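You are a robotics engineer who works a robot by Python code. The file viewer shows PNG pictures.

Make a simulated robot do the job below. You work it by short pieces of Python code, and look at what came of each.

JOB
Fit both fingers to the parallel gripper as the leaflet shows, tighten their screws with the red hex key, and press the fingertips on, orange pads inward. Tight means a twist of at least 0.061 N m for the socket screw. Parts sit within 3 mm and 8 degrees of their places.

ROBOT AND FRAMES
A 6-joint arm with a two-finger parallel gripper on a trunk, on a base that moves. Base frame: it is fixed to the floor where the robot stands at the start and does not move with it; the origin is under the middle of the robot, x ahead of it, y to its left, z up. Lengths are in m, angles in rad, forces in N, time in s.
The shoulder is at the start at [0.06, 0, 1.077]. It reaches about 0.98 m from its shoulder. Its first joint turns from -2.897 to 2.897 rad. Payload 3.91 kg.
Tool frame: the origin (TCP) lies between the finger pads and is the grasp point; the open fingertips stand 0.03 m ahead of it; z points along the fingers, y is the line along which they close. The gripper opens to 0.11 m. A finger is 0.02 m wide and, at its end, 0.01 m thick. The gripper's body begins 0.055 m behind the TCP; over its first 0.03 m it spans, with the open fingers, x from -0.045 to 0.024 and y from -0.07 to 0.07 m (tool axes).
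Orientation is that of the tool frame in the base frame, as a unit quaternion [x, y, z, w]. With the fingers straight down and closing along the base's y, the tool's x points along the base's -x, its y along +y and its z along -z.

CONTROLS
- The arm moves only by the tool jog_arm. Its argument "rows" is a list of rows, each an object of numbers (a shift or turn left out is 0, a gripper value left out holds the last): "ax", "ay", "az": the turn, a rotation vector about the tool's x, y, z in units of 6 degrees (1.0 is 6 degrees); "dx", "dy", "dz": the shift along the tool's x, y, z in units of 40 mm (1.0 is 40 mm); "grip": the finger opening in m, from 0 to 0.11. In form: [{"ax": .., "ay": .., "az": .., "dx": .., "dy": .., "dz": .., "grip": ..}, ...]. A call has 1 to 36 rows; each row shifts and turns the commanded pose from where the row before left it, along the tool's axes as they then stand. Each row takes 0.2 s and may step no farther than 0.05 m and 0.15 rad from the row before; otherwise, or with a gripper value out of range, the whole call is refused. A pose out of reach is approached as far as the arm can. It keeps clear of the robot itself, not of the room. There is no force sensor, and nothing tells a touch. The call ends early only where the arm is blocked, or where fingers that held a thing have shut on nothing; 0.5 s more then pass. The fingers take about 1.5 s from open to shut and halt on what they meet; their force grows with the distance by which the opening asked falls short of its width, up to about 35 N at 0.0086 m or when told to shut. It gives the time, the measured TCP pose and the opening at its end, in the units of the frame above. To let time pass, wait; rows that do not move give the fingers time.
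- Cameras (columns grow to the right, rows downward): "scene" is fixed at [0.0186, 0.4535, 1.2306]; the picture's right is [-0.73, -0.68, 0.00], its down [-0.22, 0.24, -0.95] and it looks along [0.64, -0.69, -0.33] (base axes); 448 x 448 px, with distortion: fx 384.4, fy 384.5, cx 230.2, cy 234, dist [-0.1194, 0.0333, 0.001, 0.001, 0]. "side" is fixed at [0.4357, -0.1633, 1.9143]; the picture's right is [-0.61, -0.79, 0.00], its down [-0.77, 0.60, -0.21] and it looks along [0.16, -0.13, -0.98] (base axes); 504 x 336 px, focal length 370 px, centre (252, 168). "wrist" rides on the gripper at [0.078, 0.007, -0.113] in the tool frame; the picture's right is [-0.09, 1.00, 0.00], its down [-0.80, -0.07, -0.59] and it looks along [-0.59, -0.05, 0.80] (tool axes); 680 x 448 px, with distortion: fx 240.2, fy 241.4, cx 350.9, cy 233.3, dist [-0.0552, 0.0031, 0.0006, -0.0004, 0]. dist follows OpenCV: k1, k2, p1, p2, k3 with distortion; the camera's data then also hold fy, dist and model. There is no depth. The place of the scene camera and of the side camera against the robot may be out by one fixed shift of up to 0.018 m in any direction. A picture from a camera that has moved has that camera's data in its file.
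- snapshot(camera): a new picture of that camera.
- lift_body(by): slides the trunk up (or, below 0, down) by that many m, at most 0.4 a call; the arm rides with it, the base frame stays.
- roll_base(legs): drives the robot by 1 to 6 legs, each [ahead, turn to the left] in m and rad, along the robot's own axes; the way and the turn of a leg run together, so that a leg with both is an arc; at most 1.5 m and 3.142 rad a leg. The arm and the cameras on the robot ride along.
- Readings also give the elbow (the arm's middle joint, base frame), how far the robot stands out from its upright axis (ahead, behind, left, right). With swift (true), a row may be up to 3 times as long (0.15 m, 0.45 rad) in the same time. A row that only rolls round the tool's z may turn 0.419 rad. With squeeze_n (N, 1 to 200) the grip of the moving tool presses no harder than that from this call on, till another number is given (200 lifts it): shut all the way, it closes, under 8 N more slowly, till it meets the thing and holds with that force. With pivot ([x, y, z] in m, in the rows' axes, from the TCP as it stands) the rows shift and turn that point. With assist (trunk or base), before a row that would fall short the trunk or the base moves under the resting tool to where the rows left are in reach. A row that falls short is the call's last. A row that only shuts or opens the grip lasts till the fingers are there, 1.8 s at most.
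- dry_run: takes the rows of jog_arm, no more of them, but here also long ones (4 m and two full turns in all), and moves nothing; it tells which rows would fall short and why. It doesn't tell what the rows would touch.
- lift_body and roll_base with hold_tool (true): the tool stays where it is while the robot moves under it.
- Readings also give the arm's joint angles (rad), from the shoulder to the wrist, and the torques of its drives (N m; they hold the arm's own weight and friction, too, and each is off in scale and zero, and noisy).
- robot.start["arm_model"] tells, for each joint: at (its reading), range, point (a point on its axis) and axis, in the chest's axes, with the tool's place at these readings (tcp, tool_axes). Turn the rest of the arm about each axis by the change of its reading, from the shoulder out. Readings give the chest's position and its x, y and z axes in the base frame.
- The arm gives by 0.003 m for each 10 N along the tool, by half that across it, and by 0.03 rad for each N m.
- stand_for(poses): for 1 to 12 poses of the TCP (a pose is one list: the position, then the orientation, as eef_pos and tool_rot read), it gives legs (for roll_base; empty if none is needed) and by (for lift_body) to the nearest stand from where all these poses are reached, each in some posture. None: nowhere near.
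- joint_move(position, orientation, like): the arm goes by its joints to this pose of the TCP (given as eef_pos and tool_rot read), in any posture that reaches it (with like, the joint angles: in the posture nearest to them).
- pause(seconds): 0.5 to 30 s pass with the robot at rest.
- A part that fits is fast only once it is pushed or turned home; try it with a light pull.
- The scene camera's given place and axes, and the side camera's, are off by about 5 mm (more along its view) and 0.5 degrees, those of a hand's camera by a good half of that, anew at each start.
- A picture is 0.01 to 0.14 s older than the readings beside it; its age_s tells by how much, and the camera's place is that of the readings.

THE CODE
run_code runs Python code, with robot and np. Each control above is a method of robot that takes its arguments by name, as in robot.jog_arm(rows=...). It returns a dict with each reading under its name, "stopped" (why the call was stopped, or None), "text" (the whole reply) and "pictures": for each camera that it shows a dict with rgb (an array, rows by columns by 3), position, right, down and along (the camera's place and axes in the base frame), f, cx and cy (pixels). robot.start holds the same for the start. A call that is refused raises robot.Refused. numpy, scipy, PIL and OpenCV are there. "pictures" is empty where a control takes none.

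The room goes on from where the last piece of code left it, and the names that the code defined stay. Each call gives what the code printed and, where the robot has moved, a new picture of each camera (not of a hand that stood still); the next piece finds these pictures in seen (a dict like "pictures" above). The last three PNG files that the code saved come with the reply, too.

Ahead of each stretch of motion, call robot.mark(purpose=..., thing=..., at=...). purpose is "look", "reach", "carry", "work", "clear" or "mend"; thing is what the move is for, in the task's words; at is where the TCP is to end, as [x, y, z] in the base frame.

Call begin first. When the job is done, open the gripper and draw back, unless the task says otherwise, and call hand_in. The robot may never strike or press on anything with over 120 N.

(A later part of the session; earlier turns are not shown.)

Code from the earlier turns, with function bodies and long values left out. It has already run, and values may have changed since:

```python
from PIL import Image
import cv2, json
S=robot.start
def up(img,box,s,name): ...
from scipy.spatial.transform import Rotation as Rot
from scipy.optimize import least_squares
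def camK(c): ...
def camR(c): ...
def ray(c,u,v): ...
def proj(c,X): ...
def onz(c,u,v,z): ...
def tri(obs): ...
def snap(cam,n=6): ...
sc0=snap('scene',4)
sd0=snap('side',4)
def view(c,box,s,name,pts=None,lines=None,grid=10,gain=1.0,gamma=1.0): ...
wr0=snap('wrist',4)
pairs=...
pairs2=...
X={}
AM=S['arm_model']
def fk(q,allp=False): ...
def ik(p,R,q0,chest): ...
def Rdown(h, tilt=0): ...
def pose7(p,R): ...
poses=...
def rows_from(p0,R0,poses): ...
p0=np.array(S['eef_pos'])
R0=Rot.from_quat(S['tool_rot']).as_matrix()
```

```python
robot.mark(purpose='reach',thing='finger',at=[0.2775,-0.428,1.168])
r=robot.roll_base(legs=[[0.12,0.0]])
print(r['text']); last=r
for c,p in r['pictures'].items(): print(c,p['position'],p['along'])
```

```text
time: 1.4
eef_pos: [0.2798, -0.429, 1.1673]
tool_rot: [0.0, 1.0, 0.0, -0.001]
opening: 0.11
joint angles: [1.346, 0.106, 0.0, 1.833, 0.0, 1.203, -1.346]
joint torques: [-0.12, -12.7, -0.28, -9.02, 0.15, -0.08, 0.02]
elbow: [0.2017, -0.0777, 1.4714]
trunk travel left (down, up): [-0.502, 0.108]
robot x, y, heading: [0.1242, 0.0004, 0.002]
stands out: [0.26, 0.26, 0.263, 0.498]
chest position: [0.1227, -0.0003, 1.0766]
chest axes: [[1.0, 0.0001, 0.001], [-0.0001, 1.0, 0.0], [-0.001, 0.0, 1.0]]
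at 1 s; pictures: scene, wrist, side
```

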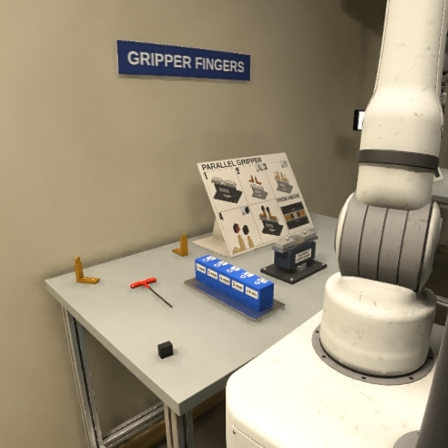

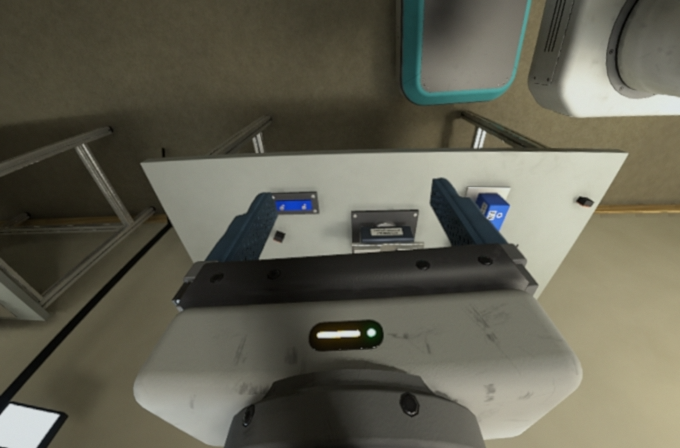

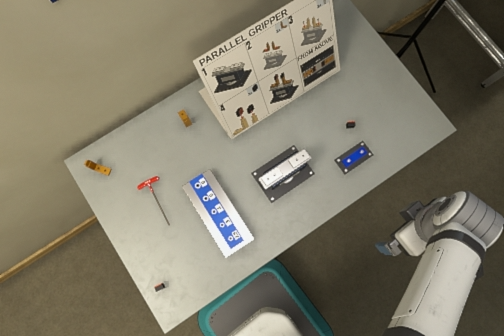

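```python
from scipy.spatial.transform import Slerp
from scipy.ndimage import uniform_filter1d
V={}
def keep(name,n=5):
    w=snap('wrist',n); w['rd']={k:v for k,v in last.items() if k!='pictures'}; w['cmd']=(CMD['p'].copy(),CMD['R'].copy()); V[name]=w; return w
CMD=dict(p=np.array(last['eef_pos']),R=Rot.from_quat(last['tool_rot']).as_matrix(),g=0.11)
wr0['rd']={k:v for k,v in S.items() if k!='pictures'}; wr0['cmd']=(p0,R0); V['w0']=wr0
keep('w1')
LOG=[]
def plan(wps,v=0.04,w=0.13,blend=0.03,ease=True):
    # wps: (p,R,g) ; v,w: the most per row
    Ps=[CMD['p']];Rs=[CMD['R']];Gs=[CMD['g']]
    for p,R,g in wps:
        Ps.append(Ps[-1] if p is None else np.array(p,float));Rs.append(Rs[-1] if R is None else R);Gs.append(Gs[-1] if g is None else g)
    Ps=np.array(Ps)
    L=[max(np.linalg.norm(Ps[i+1]-Ps[i])/v,Rot.from_matrix(Rs[i].T@Rs[i+1]).magnitude()/w,1e-3) for i in range(len(wps))]
    s=np.r_[0,np.cumsum(L)];T=s[-1]
    sl=Slerp(s,Rot.from_matrix(np.array(Rs)))
    def lin(t): return np.array([np.interp(t,s,Ps[:,k]) for k in range(3)])
    def pos(t):
        for i in range(1,len(s)-1):
            b=min(blend/v,L[i-1]/2,L[i]/2)
            if b>0 and abs(t-s[i])<b:
                u=(t-s[i]+b)/(2*b); return (1-u)**2*lin(s[i]-b)+2*u*(1-u)*Ps[i]+u*u*lin(s[i]+b)
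        return lin(t)
    n=int(np.ceil(T-1e-6))
    if ease and T>1.0:
        while True:
            st=np.array([min(1,(i+1)/2.5,(n-i)/2.5) for i in range(n)])
            if st.sum()>=T: break
            n+=1
    else: st=np.ones(max(n,1))
    ts=np.minimum(np.cumsum(st)/st.sum()*T,T)
    chg=max(Gs)-min(Gs)>1e-9
    return [(pos(t),sl(t).as_matrix(),float(np.interp(t,s,Gs)) if chg else None) for t in ts]
def head(R): return np.degrees(np.arctan2(R[1,0],R[0,0]))
def report():
    p=np.array(last['eef_pos']);R=Rot.from_quat(last['tool_rot']).as_matrix()
    print('t',last['time'],'stop',last['stopped'],'pos',p,'err mm',np.round((p-CMD['p'])*1e3,1),'rot err deg',np.round(np.degrees(Rot.from_matrix(R@CMD['R'].T).as_rotvec()),2),'open',last['opening'])
    print('   q',last['joint angles'],'tq',last['joint torques'],'chest',last['chest position'])
def run(ps,quiet=False,**kw):
    global last
    for i in range(0,len(ps),36):
        ch=ps[i:i+36]
        last=robot.jog_arm(rows=rows_from(CMD['p'],CMD['R'],ch),**kw)
        CMD['p'],CMD['R']=np.array(ch[-1][0]),ch[-1][1]
        for c in ch:
            if c[2] is not None: CMD['g']=c[2]
        LOG.append(({k:v for k,v in last.items() if k!='pictures'},CMD['p'].copy(),CMD['R'].copy()))
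        if last['stopped']: print(last['text']); break
    if not quiet: report()
    return last
def go(wps,v=0.04,w=0.13,blend=0.03,ease=True,**kw): return run(plan(wps,v,w,blend,ease),**kw)
def grip(g,**kw): return run([(CMD['p'],CMD['R'],g)],**kw)
def mark(purpose,thing,at): robot.mark(purpose=purpose,thing=thing,at=[float(a) for a in at])
mark('reach','finger',(0.92,0.07,0.85))
go([((0.555,-0.31,1.0),Rdown(183),None)])
print(last['text'],list(last['pictures']))
w=keep('w2')
view(w,(170,90,620,280),3.4,'a.png',grid=20)
view(w,(190,150,390,260),7,'b.png')
```

```text
t 4.1 stop None pos [ 0.5575 -0.3091  0.999 ] err mm [ 2.5  0.9 -1. ] rot err deg [-0.11 -0.    0.09] open 0.11
   q [0.691, 0.398, 0.0, 1.93, -0.003, 0.81, -0.744] tq [0.42, -17.42, 0.0, -7.29, 0.1, -0.1, -0.03] chest [0.1236, 0.0006, 1.0759]
time: 4.1
eef_pos: [0.5575, -0.3091, 0.999]
tool_rot: [-0.027, 1.0, -0.001, 0.0]
opening: 0.11
joint angles: [0.691, 0.398, 0.0, 1.93, -0.003, 0.81, -0.744]
joint torques: [0.42, -17.42, 0.0, -7.29, 0.1, -0.1, -0.03]
elbow: [0.3322, -0.1206, 1.4307]
joints allow a turn about the tool's z of: [3.665, -2.269]
trunk travel left (down, up): [-0.502, 0.108]
robot x, y, heading: [0.1237, 0.0004, 0.002]
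stands out: [0.493, 0.26, 0.263, 0.38]
chest position: [0.1236, 0.0006, 1.0759]
chest axes: [[1.0, 0.0001, -0.0001], [-0.0001, 1.0, 0.0001], [0.0001, -0.0001, 1.0]] []
at 4 s; pictures: scene, wrist, side, a.png, b.png
```

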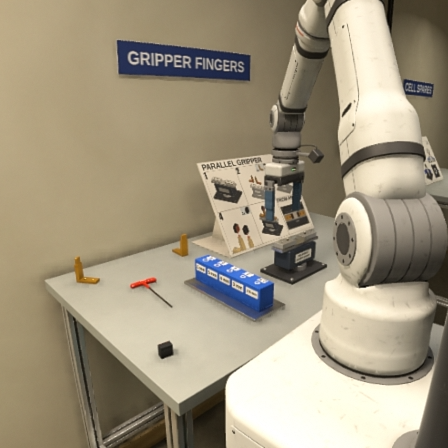

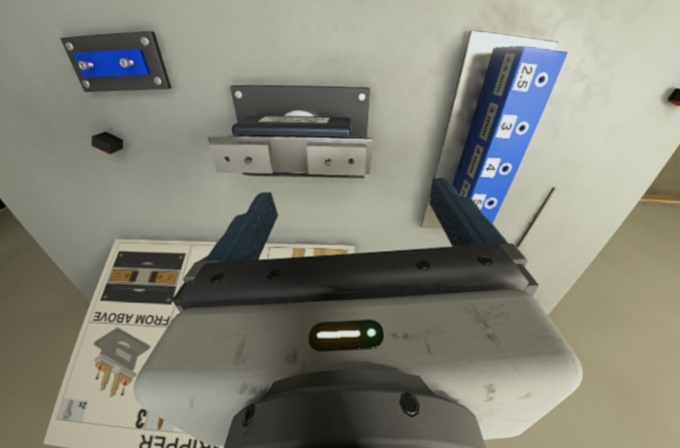

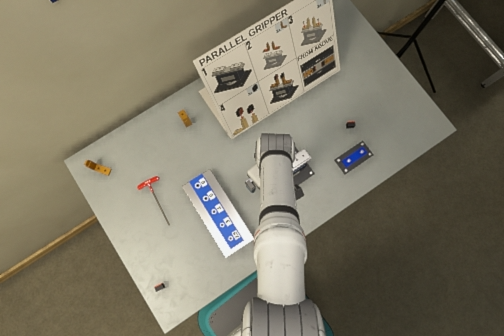

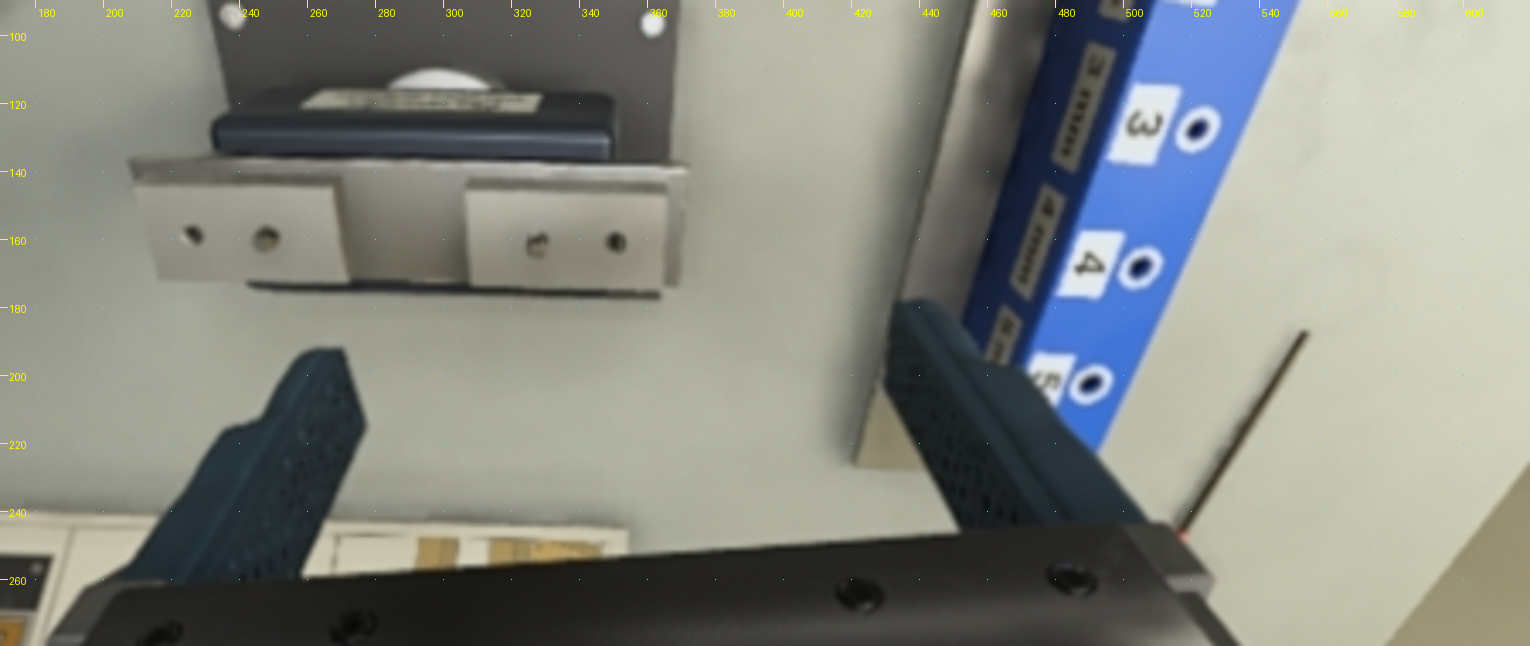

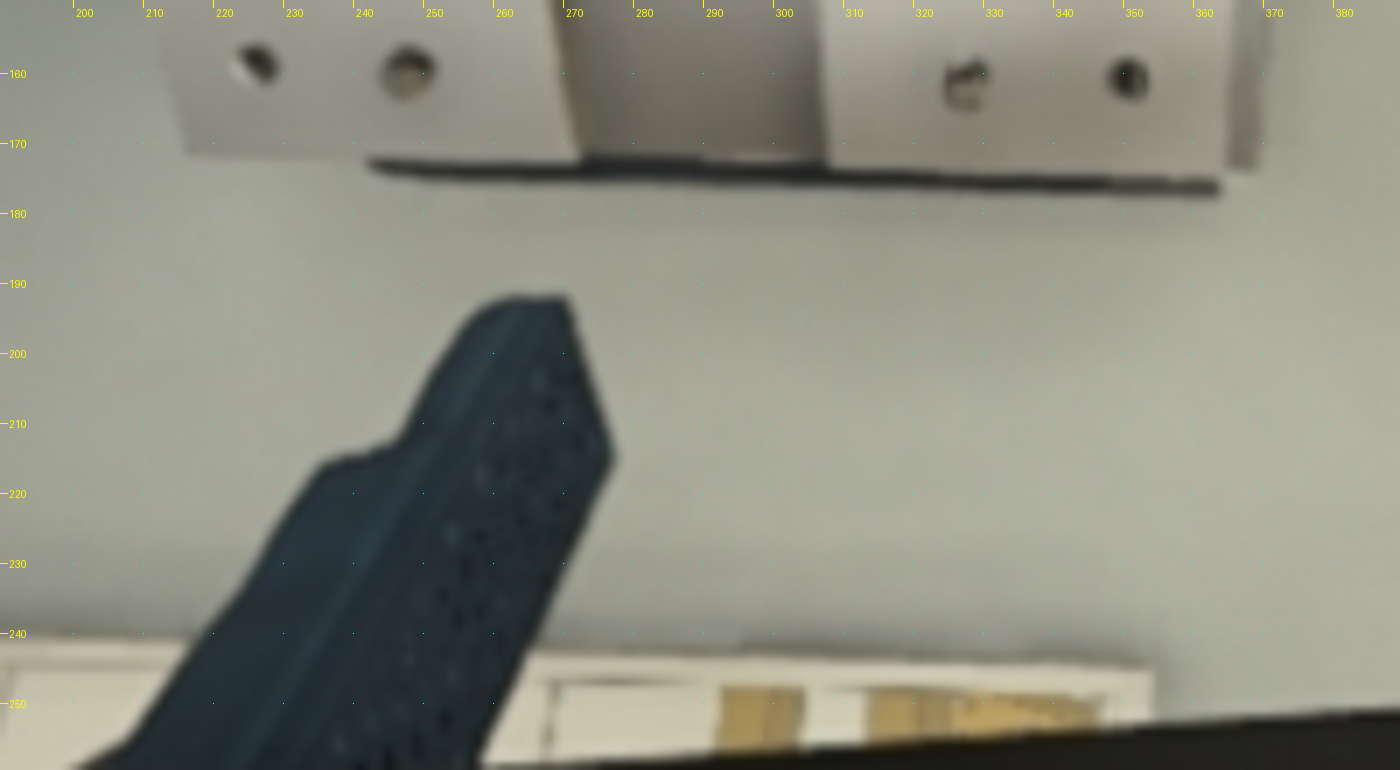

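```python
w=V['w2']
view(w,(50,20,190,160),8,'a.png')
view(w,(40,235,200,448),6,'b.png',grid=0)
view(w,(200,75,380,185),8,'c.png')
for n,v in V.items():
    p=np.array(v['rd']['eef_pos']);R=Rot.from_quat(v['rd']['tool_rot']).as_matrix()
    a,b=fk(v['rd']['joint angles'])
    print(n,'cam in tool',R.T@(v['position']-p),'fk-eef',a+np.array(v['rd']['chest position'])-p, 'fk',a);print((R.T@camR(v)).T)
for i in range(3):
    p=robot.snapshot(camera='wrist')['pictures']['wrist'];print(p['position'],p['along'],p['right'])
print(seen['wrist']['position'])
```

```text
w0 cam in tool [ 0.0778  0.0066 -0.1117] fk-eef [ 0.0007  0.0007 -0.0014] fk [ 0.1573 -0.4277  0.091 ]
[[-0.0895  0.996  -0.0007]
 [-0.7995 -0.0722 -0.5963]
 [-0.594  -0.0528  0.8028]]
w1 cam in tool [ 0.0773  0.0075 -0.1128] fk-eef [0.0007 0.0011 0.0003] fk [ 0.1578 -0.4276  0.091 ]
[[-0.0875  0.9962 -0.0009]
 [-0.7989 -0.0707 -0.5973]
 [-0.5951 -0.0516  0.802 ]]
w2 cam in tool [ 0.078   0.0057 -0.1123] fk-eef [-0.0001 -0.     -0.0005] fk [ 0.4338 -0.3097 -0.0774]
[[-0.0891  0.996   0.0014]
 [-0.8003 -0.0708 -0.5954]
 [-0.5929 -0.0542  0.8035]]
[ 0.4793 -0.3074  1.1113] [ 0.595  -0.0237 -0.8034] [ 0.0353  0.9993 -0.0034]
[ 0.4793 -0.3074  1.1113] [ 0.595  -0.0237 -0.8034] [ 0.0353  0.9993 -0.0034]
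[ 0.4793 -0.3074  1.1113] [ 0.595  -0.0237 -0.8034] [ 0.0353  0.9993 -0.0034]
[ 0.4793 -0.3074  1.1113]
at 4 s; pictures: a.png, b.png, c.png
```

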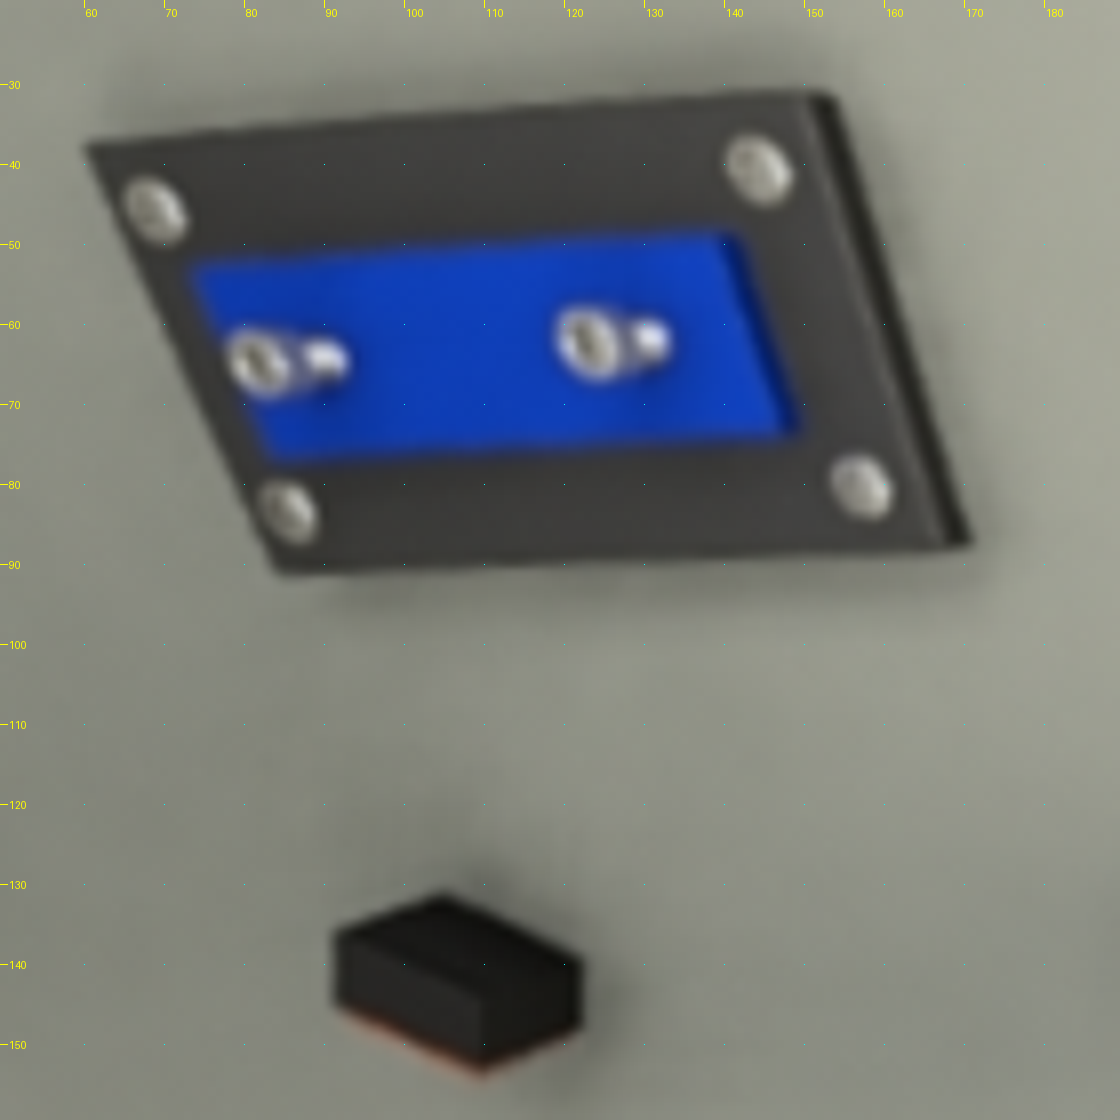

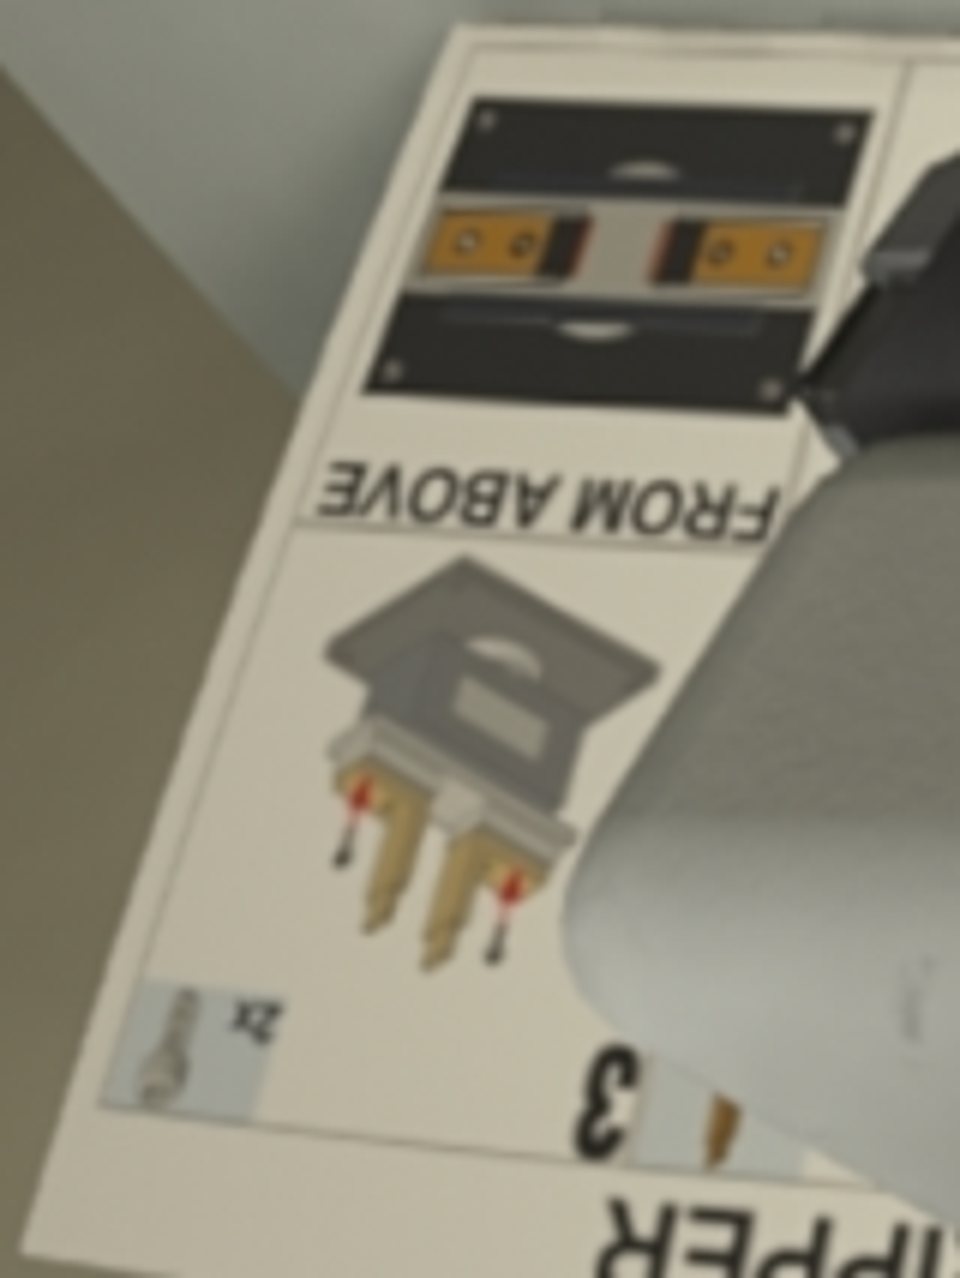

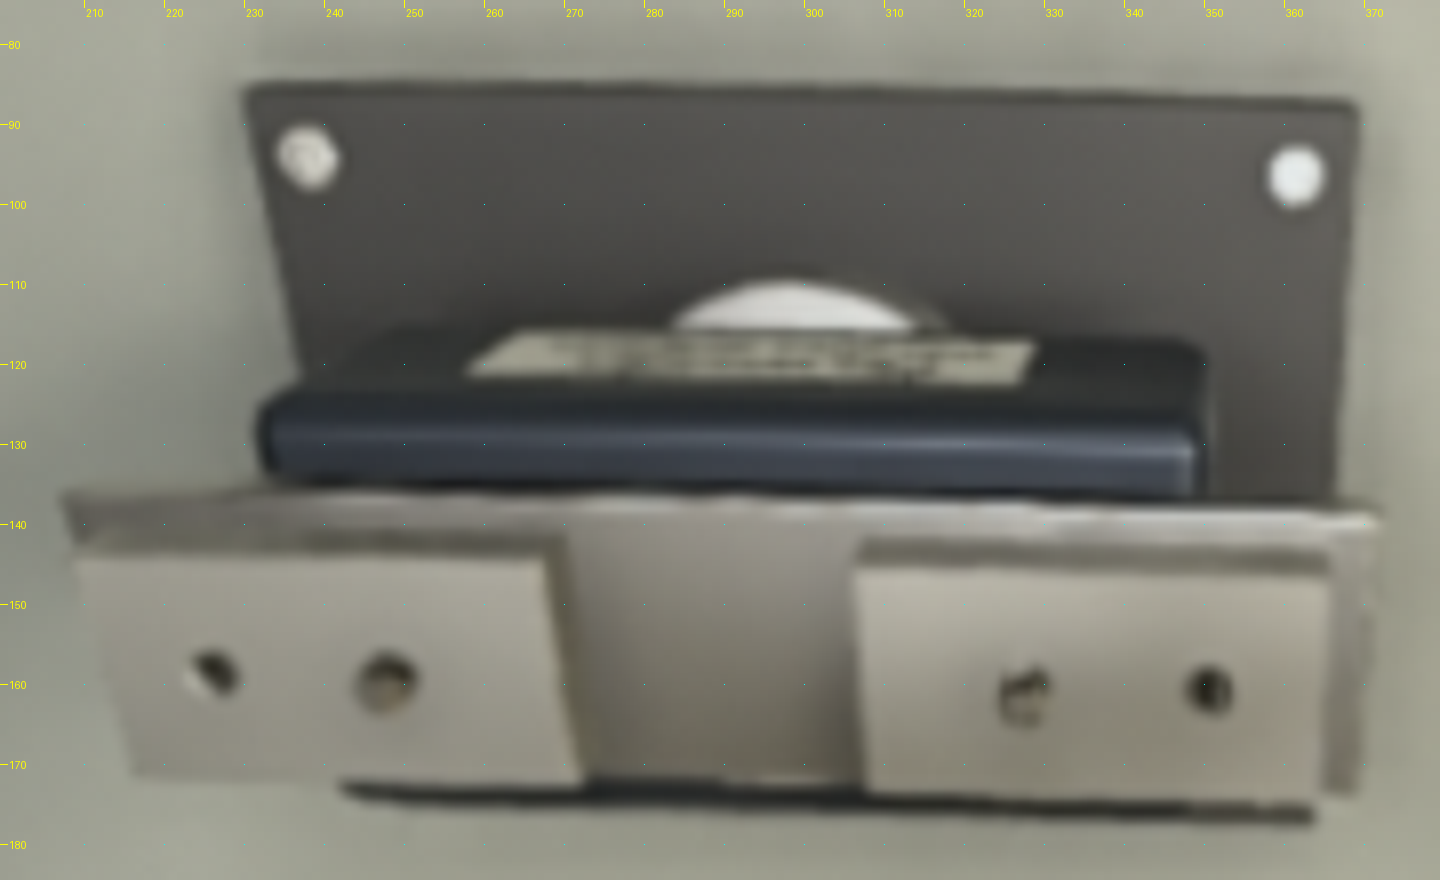

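```python
MR0=Rot.from_matrix([Rot.from_quat(v['rd']['tool_rot']).as_matrix().T@camR(v) for v in V.values()]).mean().as_matrix()
Mp0=np.array([0.078,0.0068,-0.1127])
def mkcam(base,p,R):
    c=dict(base);c['position']=p;c['right'],c['down'],c['along']=R.T;return c
tc=mkcam(w,Mp0,MR0)
tips=[(sx*0.01,sy*0.055,0.03) for sy in(-1,1) for sx in (1,-1)]
print(proj(tc,tips))
L=[proj(tc,[(0.01,sy*0.055,-0.04),(0.01,sy*0.055,0.03),(-0.01,sy*0.055,0.03),(-0.01,sy*0.055,-0.04)]) for sy in(-1,1)]
a=view(w,(220,170,300,270),9,'a.png',lines=L,gamma=.55);b=view(w,(410,160,490,260),9,'b.png',lines=L,gamma=.55)
def cat(ims,name):
    W=sum(i.width for i in ims);H=max(i.height for i in ims);o=Image.new('RGB',(W,H));x=0
    for i in ims:o.paste(i,(x,0));x+=i.width
    o.save(name)
cat([a,b],'a.png')
view(V['w1'],(260,170,520,260),6,'b.png')
view(w,(440,20,600,260),5,'c.png')
print([v['position'] for v in V.values()])
```

```text
[[267.2657 193.4893]
 [275.3927 218.736 ]
 [435.1866 179.769 ]
 [431.8887 206.8217]]
[array([ 0.0799, -0.4214,  1.2801]), array([ 0.2027, -0.4215,  1.2803]), array([ 0.4793, -0.3074,  1.1113])]
at 4 s; pictures: a.png, b.png, c.png
```

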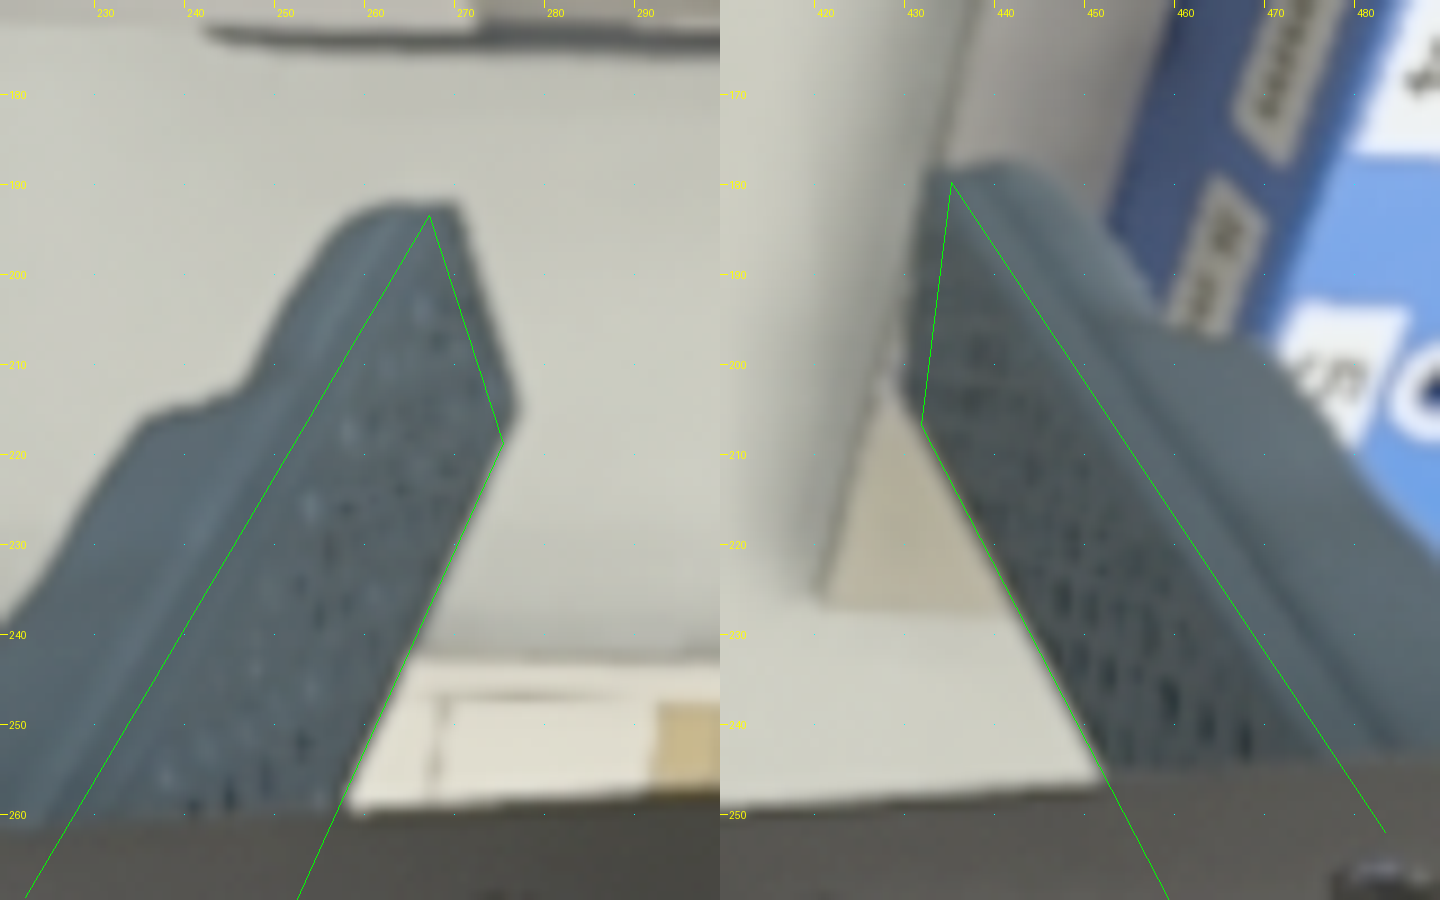

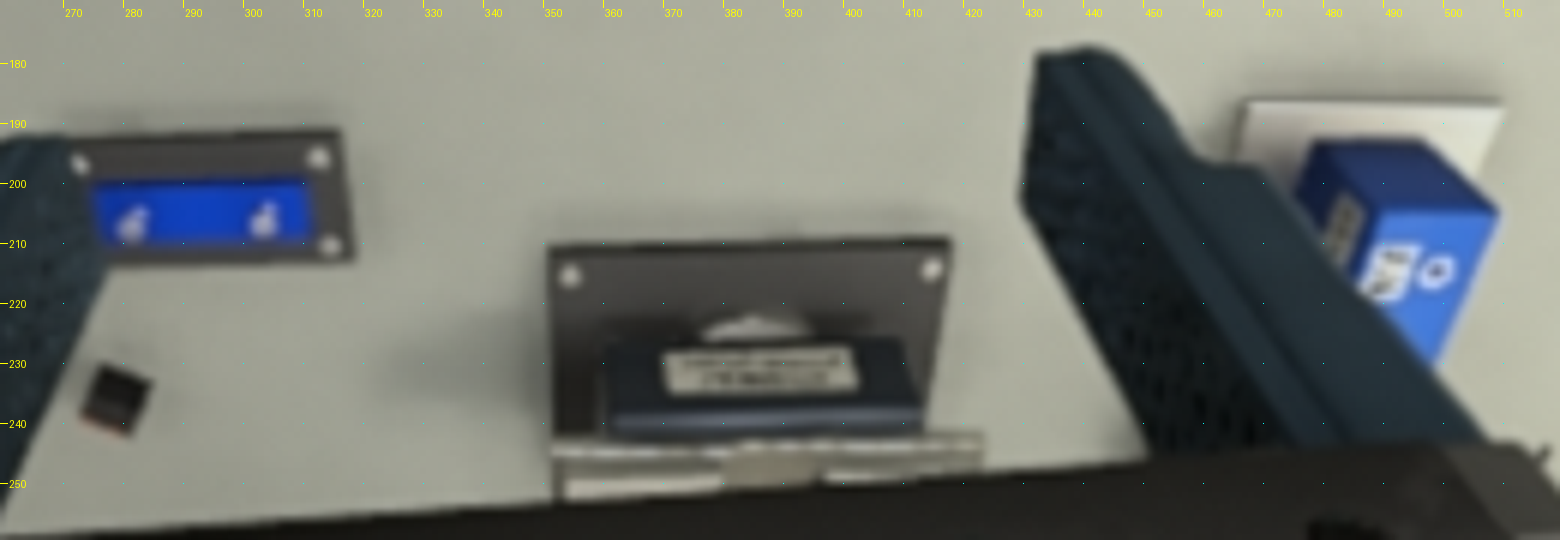

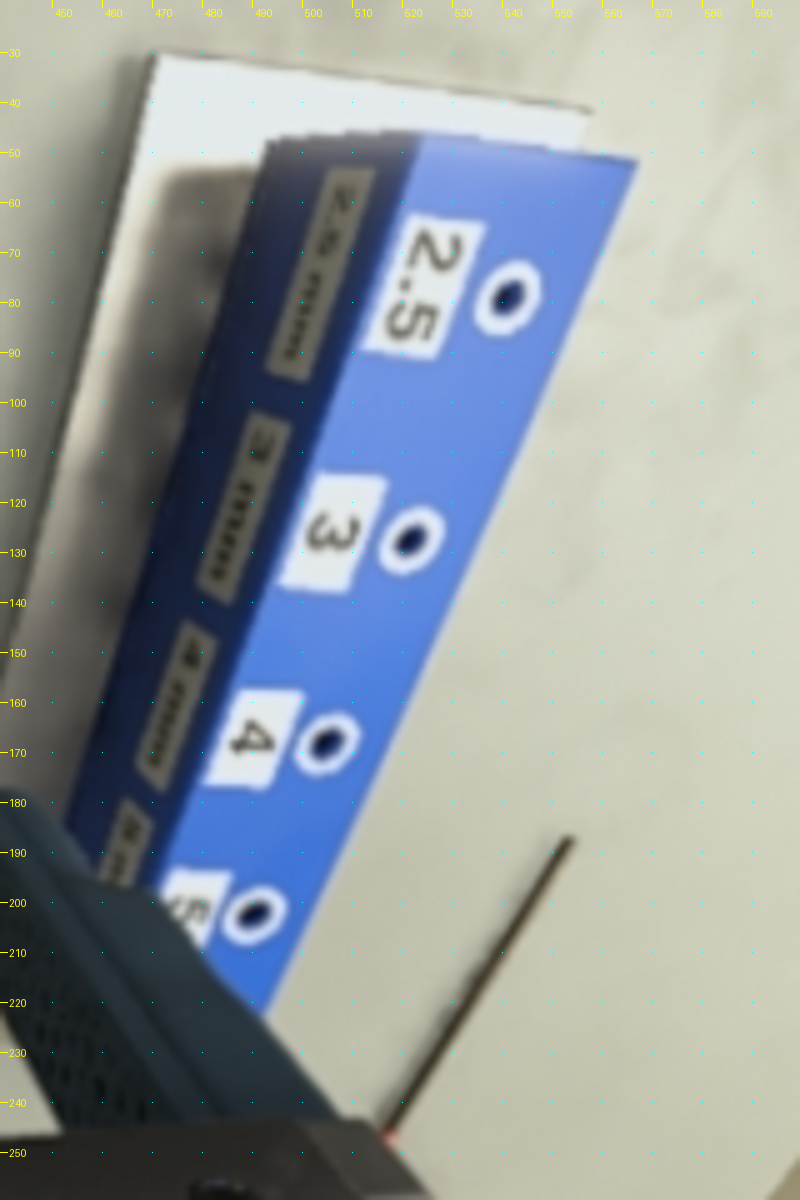

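```python
def blob(c,u,v,r,sign=1,ch=None,it=3):
    img=c['rgb'].astype(float); g=img.mean(2) if ch is None else img[...,ch]
    for _ in range(it):
        s=np.arange(-r-1,r+1.01,0.25);xx,yy=np.meshgrid(s,s)
        P_=cv2.remap(g.astype(np.float32),(xx+u).astype(np.float32),(yy+v).astype(np.float32),cv2.INTER_CUBIC)*sign
        rr=np.hypot(xx,yy);bg=np.median(P_[(rr>r-.5)&(rr<r+.5)]);pk=np.percentile(P_[rr<r*.6],85)
        m=np.clip((P_-bg)/(pk-bg)-.3,0,.35)*(rr<r)
        n,lab=cv2.connectedComponents((m>0).astype(np.uint8))
        if n>2:
            k=1+np.argmax([(m*(lab==i)/(1+rr)).sum() for i in range(1,n)]);m=m*(lab==k)
        u+=(m*xx).sum()/m.sum();v+=(m*yy).sum()/m.sum()
    return (round(float(u),2),round(float(v),2))
FIX={'sc':sc0,'sd':sd0}
OBS={k:{} for k in ['sc','sd','w0','w1','w2']}
for k,(a,b) in {**pairs,**pairs2}.items():
    if k.startswith(('leaf','tab','pin','tip','key_','fB_top','fA_top')): continue
    OBS['sc'][k]=a;OBS['sd'][k]=b
OBS['sd'].update(holeR=(302.6,155.2),rack4=(213.4,211),rack5=(205.2,197.8),rack6=(197.3,185),sh_BR=(361.8,143.6),plate_BR=(292.8,147.8),fB_h2=(181.8,113.6))
for k,uv in dict(sh_FL=(321.5,239.3),sh_BL=(323.3,250.3),sh_FR=(285.8,240)).items(): OBS['w0'][k]=blob(V['w0'],*uv,2.3)
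for k,uv in dict(sh_FL=(312.6,195.7),sh_BL=(314.5,210.3),plate_FR=(354.5,215.3),plate_FL=(414.7,214.2)).items(): OBS['w1'][k]=blob(V['w1'],*uv,2.6)
OBS['w1'].update(rack25=(498.8,214.6),scr1=(303.3,207.3),scr2=(281.3,207.8))
for k,uv in dict(sh_FL=(144.3,40.8),sh_BL=(157,80.3),sh_FR=(68.8,45.7),sh_BR=(85.5,83.3),plate_FR=(238,94),plate_FL=(361.5,96.4)).items(): OBS['w2'][k]=blob(w,*uv,5.3)
for k,uv in dict(rack25=(541.3,79),rack3=(521.7,127.4),rack4=(505,168.2),rack5=(490.3,202.3)).items(): OBS['w2'][k]=blob(w,*uv,4.6,-1,0)
OBS['w2'].update(holeL=(350.7,160.7),holeR=(225.9,158.9),scr1=(123,62.4),scr2=(82,64.8),keytip=(553.7,187.2))
print(OBS['w1'],OBS['w2'])
TOOLOBS=[((0.01,-0.055,0.03),(270.4,191.8)),((-0.01,-0.055,0.03),(277.7,215.2)),((0.01,0.055,0.03),(432.1,178.1)),((-0.01,0.055,0.03),(429.2,203.2))]
def fproj(c,p,R,Xs):
    Y=(Xs-p)@R;x=Y[:,0]/Y[:,2];y=Y[:,1]/Y[:,2];k1,k2,p1,p2,k3=c.get('dist',np.zeros(5));r2=x*x+y*y;m=1+k1*r2+k2*r2*r2
    return np.c_[c['f']*(x*m+2*p1*x*y+p2*(r2+2*x*x))+c['cx'],c.get('fy',c['f'])*(y*m+p1*(r2+2*y*y)+2*p2*x*y)+c['cy']]
PT={};CAM={};TOOL={};BA={}
SAMEZ=[['sh_FL','sh_BL','sh_FR','sh_BR'],['plate_FL','plate_FR','plate_BL','plate_BR'],['rack25','rack3','rack4','rack5','rack6'],['holeL','holeR'],['scr1','scr2'],['fA_h1','fA_h2','fB_h2']]
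EXTRA=[]
rv=lambda a:Rot.from_rotvec(a).as_matrix()
lg=lambda R:cv2.Rodrigues(R)[0].ravel()
rv=lambda a:cv2.Rodrigues(np.array(a,float))[0]
def ba(show=True):
    global Mp,MR,tc
    wv=[k for k in OBS if k in V and OBS[k]]
    names=sorted({n for o in OBS.values() for n in o})
    for n in names:
        if n not in PT:
            ob=[(CAM.get(k,V.get(k,FIX.get(k))),*OBS[k][n][:2]) for k in OBS if n in OBS[k]]
            PT[n]=tri(ob)[0] if len(ob)>1 else onz(*ob[0],0.82)
    P0=np.array([PT[n] for n in names]);ix={n:i for i,n in enumerate(names)}
    T0={k:(np.array(V[k]['rd']['eef_pos']),Rot.from_quat(V[k]['rd']['tool_rot']).as_matrix()) for k in wv}
    FK={k:fk(V[k]['rd']['joint angles']) for k in wv};CR={k:camR(V[k]) for k in wv};CR.update({k:camR(c) for k,c in FIX.items()})
    O={k:(np.array([ix[n] for n in o]),np.array([o[n][:2] for n in o]),np.array([[o[n][2] if len(o[n])>2 else 0.3] for n in o])) for k,o in OBS.items() if o}
    n0=27;nv=len(wv)
    def unpack(x):
        mp=Mp0+MR0@x[0:3];mr=MR0@rv(x[3:6]);cams={};tools={}
        for j,k in enumerate(FIX): cams[k]=(FIX[k]['position']+x[6+6*j:9+6*j],CR[k]@rv(x[9+6*j:12+6*j]))
        for j,k in enumerate(wv):
            d=x[n0+6*j:n0+6*j+6];p=T0[k][0]+d[:3];R=rv(d[3:])@T0[k][1];tools[k]=(p,R);cams[k]=(p+R@mp,R@mr)
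        return mp,mr,cams,tools,P0+x[n0+6*nv:].reshape(-1,3)
    def res(x):
        mp,mr,cams,tools,Pn=unpack(x)
        r=[x[0:3]/[.0025,.0025,.005],x[3:6]/.006,x[6:9]/.012,x[12:15]/.012,(x[6:9]-x[12:15])/.009,x[9:12]/.01,x[15:18]/.01,x[18:21]/.0004,x[21:24]/.001,x[24:27]/.001]
        for j,k in enumerate(wv):
            d=x[n0+6*j:n0+6*j+6];p,R=tools[k]
            r+=[d[:3]/.0005,d[3:]/.0013,(p+R@(Mp0+x[18:21])-V[k]['position'])/.0005,lg(R@MR0@rv(x[21:24])@CR[k].T)/.0012,lg(R@FK[k][1].T)/.002]
            if k!='w0': r.append((FK[k][0]+CH+x[24:27]-p)/.0006)
        for k,(i,uv,sg) in O.items(): r.append(((fproj(V.get(k,FIX.get(k)),*cams[k],Pn[i])-uv)/sg).ravel())
        r.append((fproj(wr0,mp,mr,np.array([t[0] for t in TOOLOBS]))-np.array([t[1] for t in TOOLOBS])).ravel()/.5)
        for g in SAMEZ:
            z=np.array([Pn[ix[n],2] for n in g if n in ix])
            if len(z)>1: r.append((z-z.mean())/.0001)
        for e in EXTRA: r.append(np.atleast_1d(e({n:Pn[i] for n,i in ix.items()})))
        r.append(x[n0+6*nv:]/.3)
        return np.concatenate(r)
    s=least_squares(res,np.zeros(n0+6*nv+3*len(names)),x_scale=1e-3,loss='soft_l1',f_scale=2,max_nfev=30)
    Mp,MR,cams,tools,Pn=unpack(s.x);tc=mkcam(wr0,Mp,MR)
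    sd=np.sqrt(np.diag(np.linalg.inv(s.jac.T@s.jac)));BA['x']=s.x
    for k in cams: CAM[k]=mkcam(V.get(k,FIX.get(k)),*cams[k])
    TOOL.update(tools)
    for n in names: PT[n]=Pn[ix[n]]
    print('cost',round(2*s.cost,1),'dof',len(s.fun)-len(s.x)-3*len(names),'mount mm',np.round(s.x[:3]*1e3,1),'+-',np.round(sd[:3]*1e3,1),'deg',np.round(np.degrees(s.x[3:6]),2),'+-',np.round(np.degrees(sd[3:6]),2),'Mp',Mp)
    for k,(i,uv,sg) in O.items():
        e=proj(CAM[k],Pn[i])-uv
        bad=[(names[a],np.round(b,1)) for a,b in zip(i,e) if np.abs(b).max()>.7]
        if bad: print('  ',k,bad)
    if show:
        for n in (names if show is True else show): print(n,PT[n],np.round(sd[n0+6*nv+3*ix[n]:][:3]*1e3,1))
CH=np.array([0.1232,0.0001,1.0762])
ba()
print(proj(tc,tips)-np.array([t[1] for t in TOOLOBS]))
for k,(a,b) in {**pairs,**pairs2}.items():
    if k not in PT: print(k,*tri([(CAM['sc'],*a),(CAM['sd'],*b)]))
```

```text
{'sh_FL': (312.69, 195.83), 'sh_BL': (314.6, 210.56), 'plate_FR': (354.58, 215.53), 'plate_FL': (414.88, 214.38), 'rack25': (498.8, 214.6), 'scr1': (303.3, 207.3), 'scr2': (281.3, 207.8)} {'sh_FL': (144.72, 40.71), 'sh_BL': (157.67, 80.26), 'sh_FR': (69.31, 45.68), 'sh_BR': (86.35, 83.32), 'plate_FR': (238.11, 94.06), 'plate_FL': (361.55, 96.48), 'rack25': (541.16, 79.16), 'rack3': (521.72, 127.67), 'rack4': (504.91, 168.36), 'rack5': (490.4, 202.58), 'holeL': (350.7, 160.7), 'holeR': (225.9, 158.9), 'scr1': (123, 62.4), 'scr2': (82, 64.8), 'keytip': (553.7, 187.2)}
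cost 38.5 dof 121 mount mm [-0.6  2.6 -5.9] +- [0.4 0.4 0.5] deg [-0.03  0.17  0.06] +- [0.12 0.12 0.14] Mp [ 0.0795  0.0063 -0.119 ]
fA_h1 [0.9096 0.0654 0.8056] [2.8 2.  2.8]
fA_h2 [0.8911 0.0532 0.8056] [2.7 1.9 2.8]
fB_h2 [ 0.8965 -0.2373  0.8056] [2.5 1.5 2.8]
holeL [ 0.5578 -0.3103  0.8953] [0.7 0.6 1.2]
holeR [ 0.5508 -0.4294  0.8953] [0.8 0.9 1.3]
keytip [ 0.6387 -0.0067  0.7985] [1.1 1.4 1.7]
plate_BL [ 0.6059 -0.3018  0.807 ] [1.1 1.1 1.2]
plate_BR [ 0.5972 -0.444   0.807 ] [1.3 1.3 1.2]
plate_FL [ 0.5139 -0.2964  0.807 ] [0.7 0.7 1.2]
plate_FR [ 0.5049 -0.4385  0.807 ] [0.8 0.9 1.2]
rack25 [ 0.4939 -0.1297  0.8628] [0.7 1.  1.2]
rack3 [ 0.538  -0.1332  0.8628] [0.7 0.9 1.2]
rack4 [ 0.5819 -0.1369  0.8628] [0.8 0.9 1.2]
rack5 [ 0.6259 -0.1404  0.8628] [0.9 0.9 1.2]
rack6 [ 0.6694 -0.1441  0.8628] [1.3 1.3 1.2]
scr1 [ 0.4637 -0.5502  0.8209] [0.9 0.9 1.2]
scr2 [ 0.4605 -0.5997  0.8209] [1.  1.  1.2]
sh_BL [ 0.484  -0.5301  0.805 ] [0.9 0.9 1.1]
sh_BR [ 0.4783 -0.6217  0.805 ] [1.  1.2 1.1]
sh_FL [ 0.446  -0.5278  0.805 ] [0.9 0.9 1.1]
sh_FR [ 0.4401 -0.6196  0.805 ] [1.  1.1 1.1]
[[-0.1123 -0.6951]
 [ 0.2283  0.4724]
 [-0.0053 -0.3624]
 [-0.1013  0.7522]]
pinL [ 0.5561 -0.331   0.897 ] [array([0.1, 0. ]), array([-0.1, -0. ])]
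pinR [ 0.5525 -0.4074  0.8979] [array([0.2, 0. ]), array([-0.1, -0. ])]
tabBL [0.9977 0.1395 0.7955] [array([0.5, 0.1]), array([-0.4,  0. ])]
fA_top [0.9218 0.0733 0.8636] [array([0., 0.]), array([-0., -0.])]
fB_top [ 0.8492 -0.2285  0.8678] [array([0.6, 0.1]), array([-0.6, -0.1])]
key_L [0.7853 0.0007 0.8039] [array([0.1, 0. ]), array([-0.1, -0. ])]
key_R [ 0.7755 -0.0587  0.8048] [array([0.1, 0. ]), array([-0.1, -0. ])]
tip1_top [0.5088 0.1139 0.8197] [array([-0., -0.]), array([0., 0.])]
tip2_top [ 0.5452 -0.6281  0.8238] [array([ 0.3, -0. ]), array([-0.3, -0.1])]
tabFL [0.3986 0.1756 0.7934] [array([-0.8, -0.1]), array([0.4, 0.1])]
tabFR [ 0.3308 -0.8927  0.7921] [array([-0.2,  0. ]), array([0.2, 0.1])]
leafTL [ 0.8882 -0.3221  1.0628] [array([0.4, 0.1]), array([-0.5, -0.1])]
leafBL [ 0.7371 -0.3145  0.802 ] [array([0.4, 0. ]), array([-0.4, -0.1])]
leafBR [ 0.7108 -0.733   0.7952] [array([0.3, 0. ]), array([-0.4, -0.1])]
at 4 s; pictures: none, as the robot has not moved
```

```python
print(TOOL['w2'][0]-CMD['p'], TOOL['w1'][0]-V['w1']['cmd'][0])
go([((0.90,0.058,0.955),Rdown(126),0.045),((0.921,0.073,0.925),Rdown(123.4),None)])
w=keep('w3')
def guess(name):
    v=V[name];R=camR(v)@MR0.T;R2=Rot.from_quat(v['rd']['tool_rot']).as_matrix();a,b=fk(v['rd']['joint angles'])
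    R=Rot.from_matrix([R,R2,b]).mean([1,1,.5]).as_matrix()
    p=np.mean([v['position']-R@(Mp0+BA['x'][18:21]),v['rd']['eef_pos'],a+CH+BA['x'][24:27]],0)
    print(name,'pose',p,'vs cmd',np.round((p-v['cmd'][0])*1e3,1),np.round(np.degrees(lg(R@v['cmd'][1].T)),2),'spread',np.round(np.array([v['position']-R@(Mp0+BA['x'][18:21]),v['rd']['eef_pos'],a+CH+BA['x'][24:27]]-p)*1e3,1).tolist())
    TOOL[name]=(p,R);CAM[name]=mkcam(v,p+R@Mp,R@MR);OBS.setdefault(name,{});return CAM[name]
c=guess('w3')
view(w,(280,120,420,260),8,'a.png',pts=proj(c,[PT['fA_h1'],PT['fA_h2'],(0.9218,0.0733,0.8636)]))
```

```text
[ 0.0023  0.0002 -0.0011] [0.0006 0.0007 0.0002]
t 7.9 stop None pos [0.9225 0.0744 0.9243] err mm [ 1.5  1.4 -0.7] rot err deg [ 0.21  0.15 -0.02] open 0.0461
   q [-0.101, 1.14, 0.0, 0.75, 0.002, 1.251, 1.089] tq [0.8, -29.38, 0.36, -8.92, 0.14, -0.02, -0.01] chest [0.1238, 0.0008, 1.0759]
w3 pose [0.9223 0.0746 0.9242] vs cmd [ 1.3  1.6 -0.8] [ 0.2   0.11 -0.04] spread [[0.3, -0.2, 0.1], [0.2, -0.2, 0.1], [-0.6, 0.4, -0.2]]
at 8 s; pictures: scene, wrist, side, a.png
```

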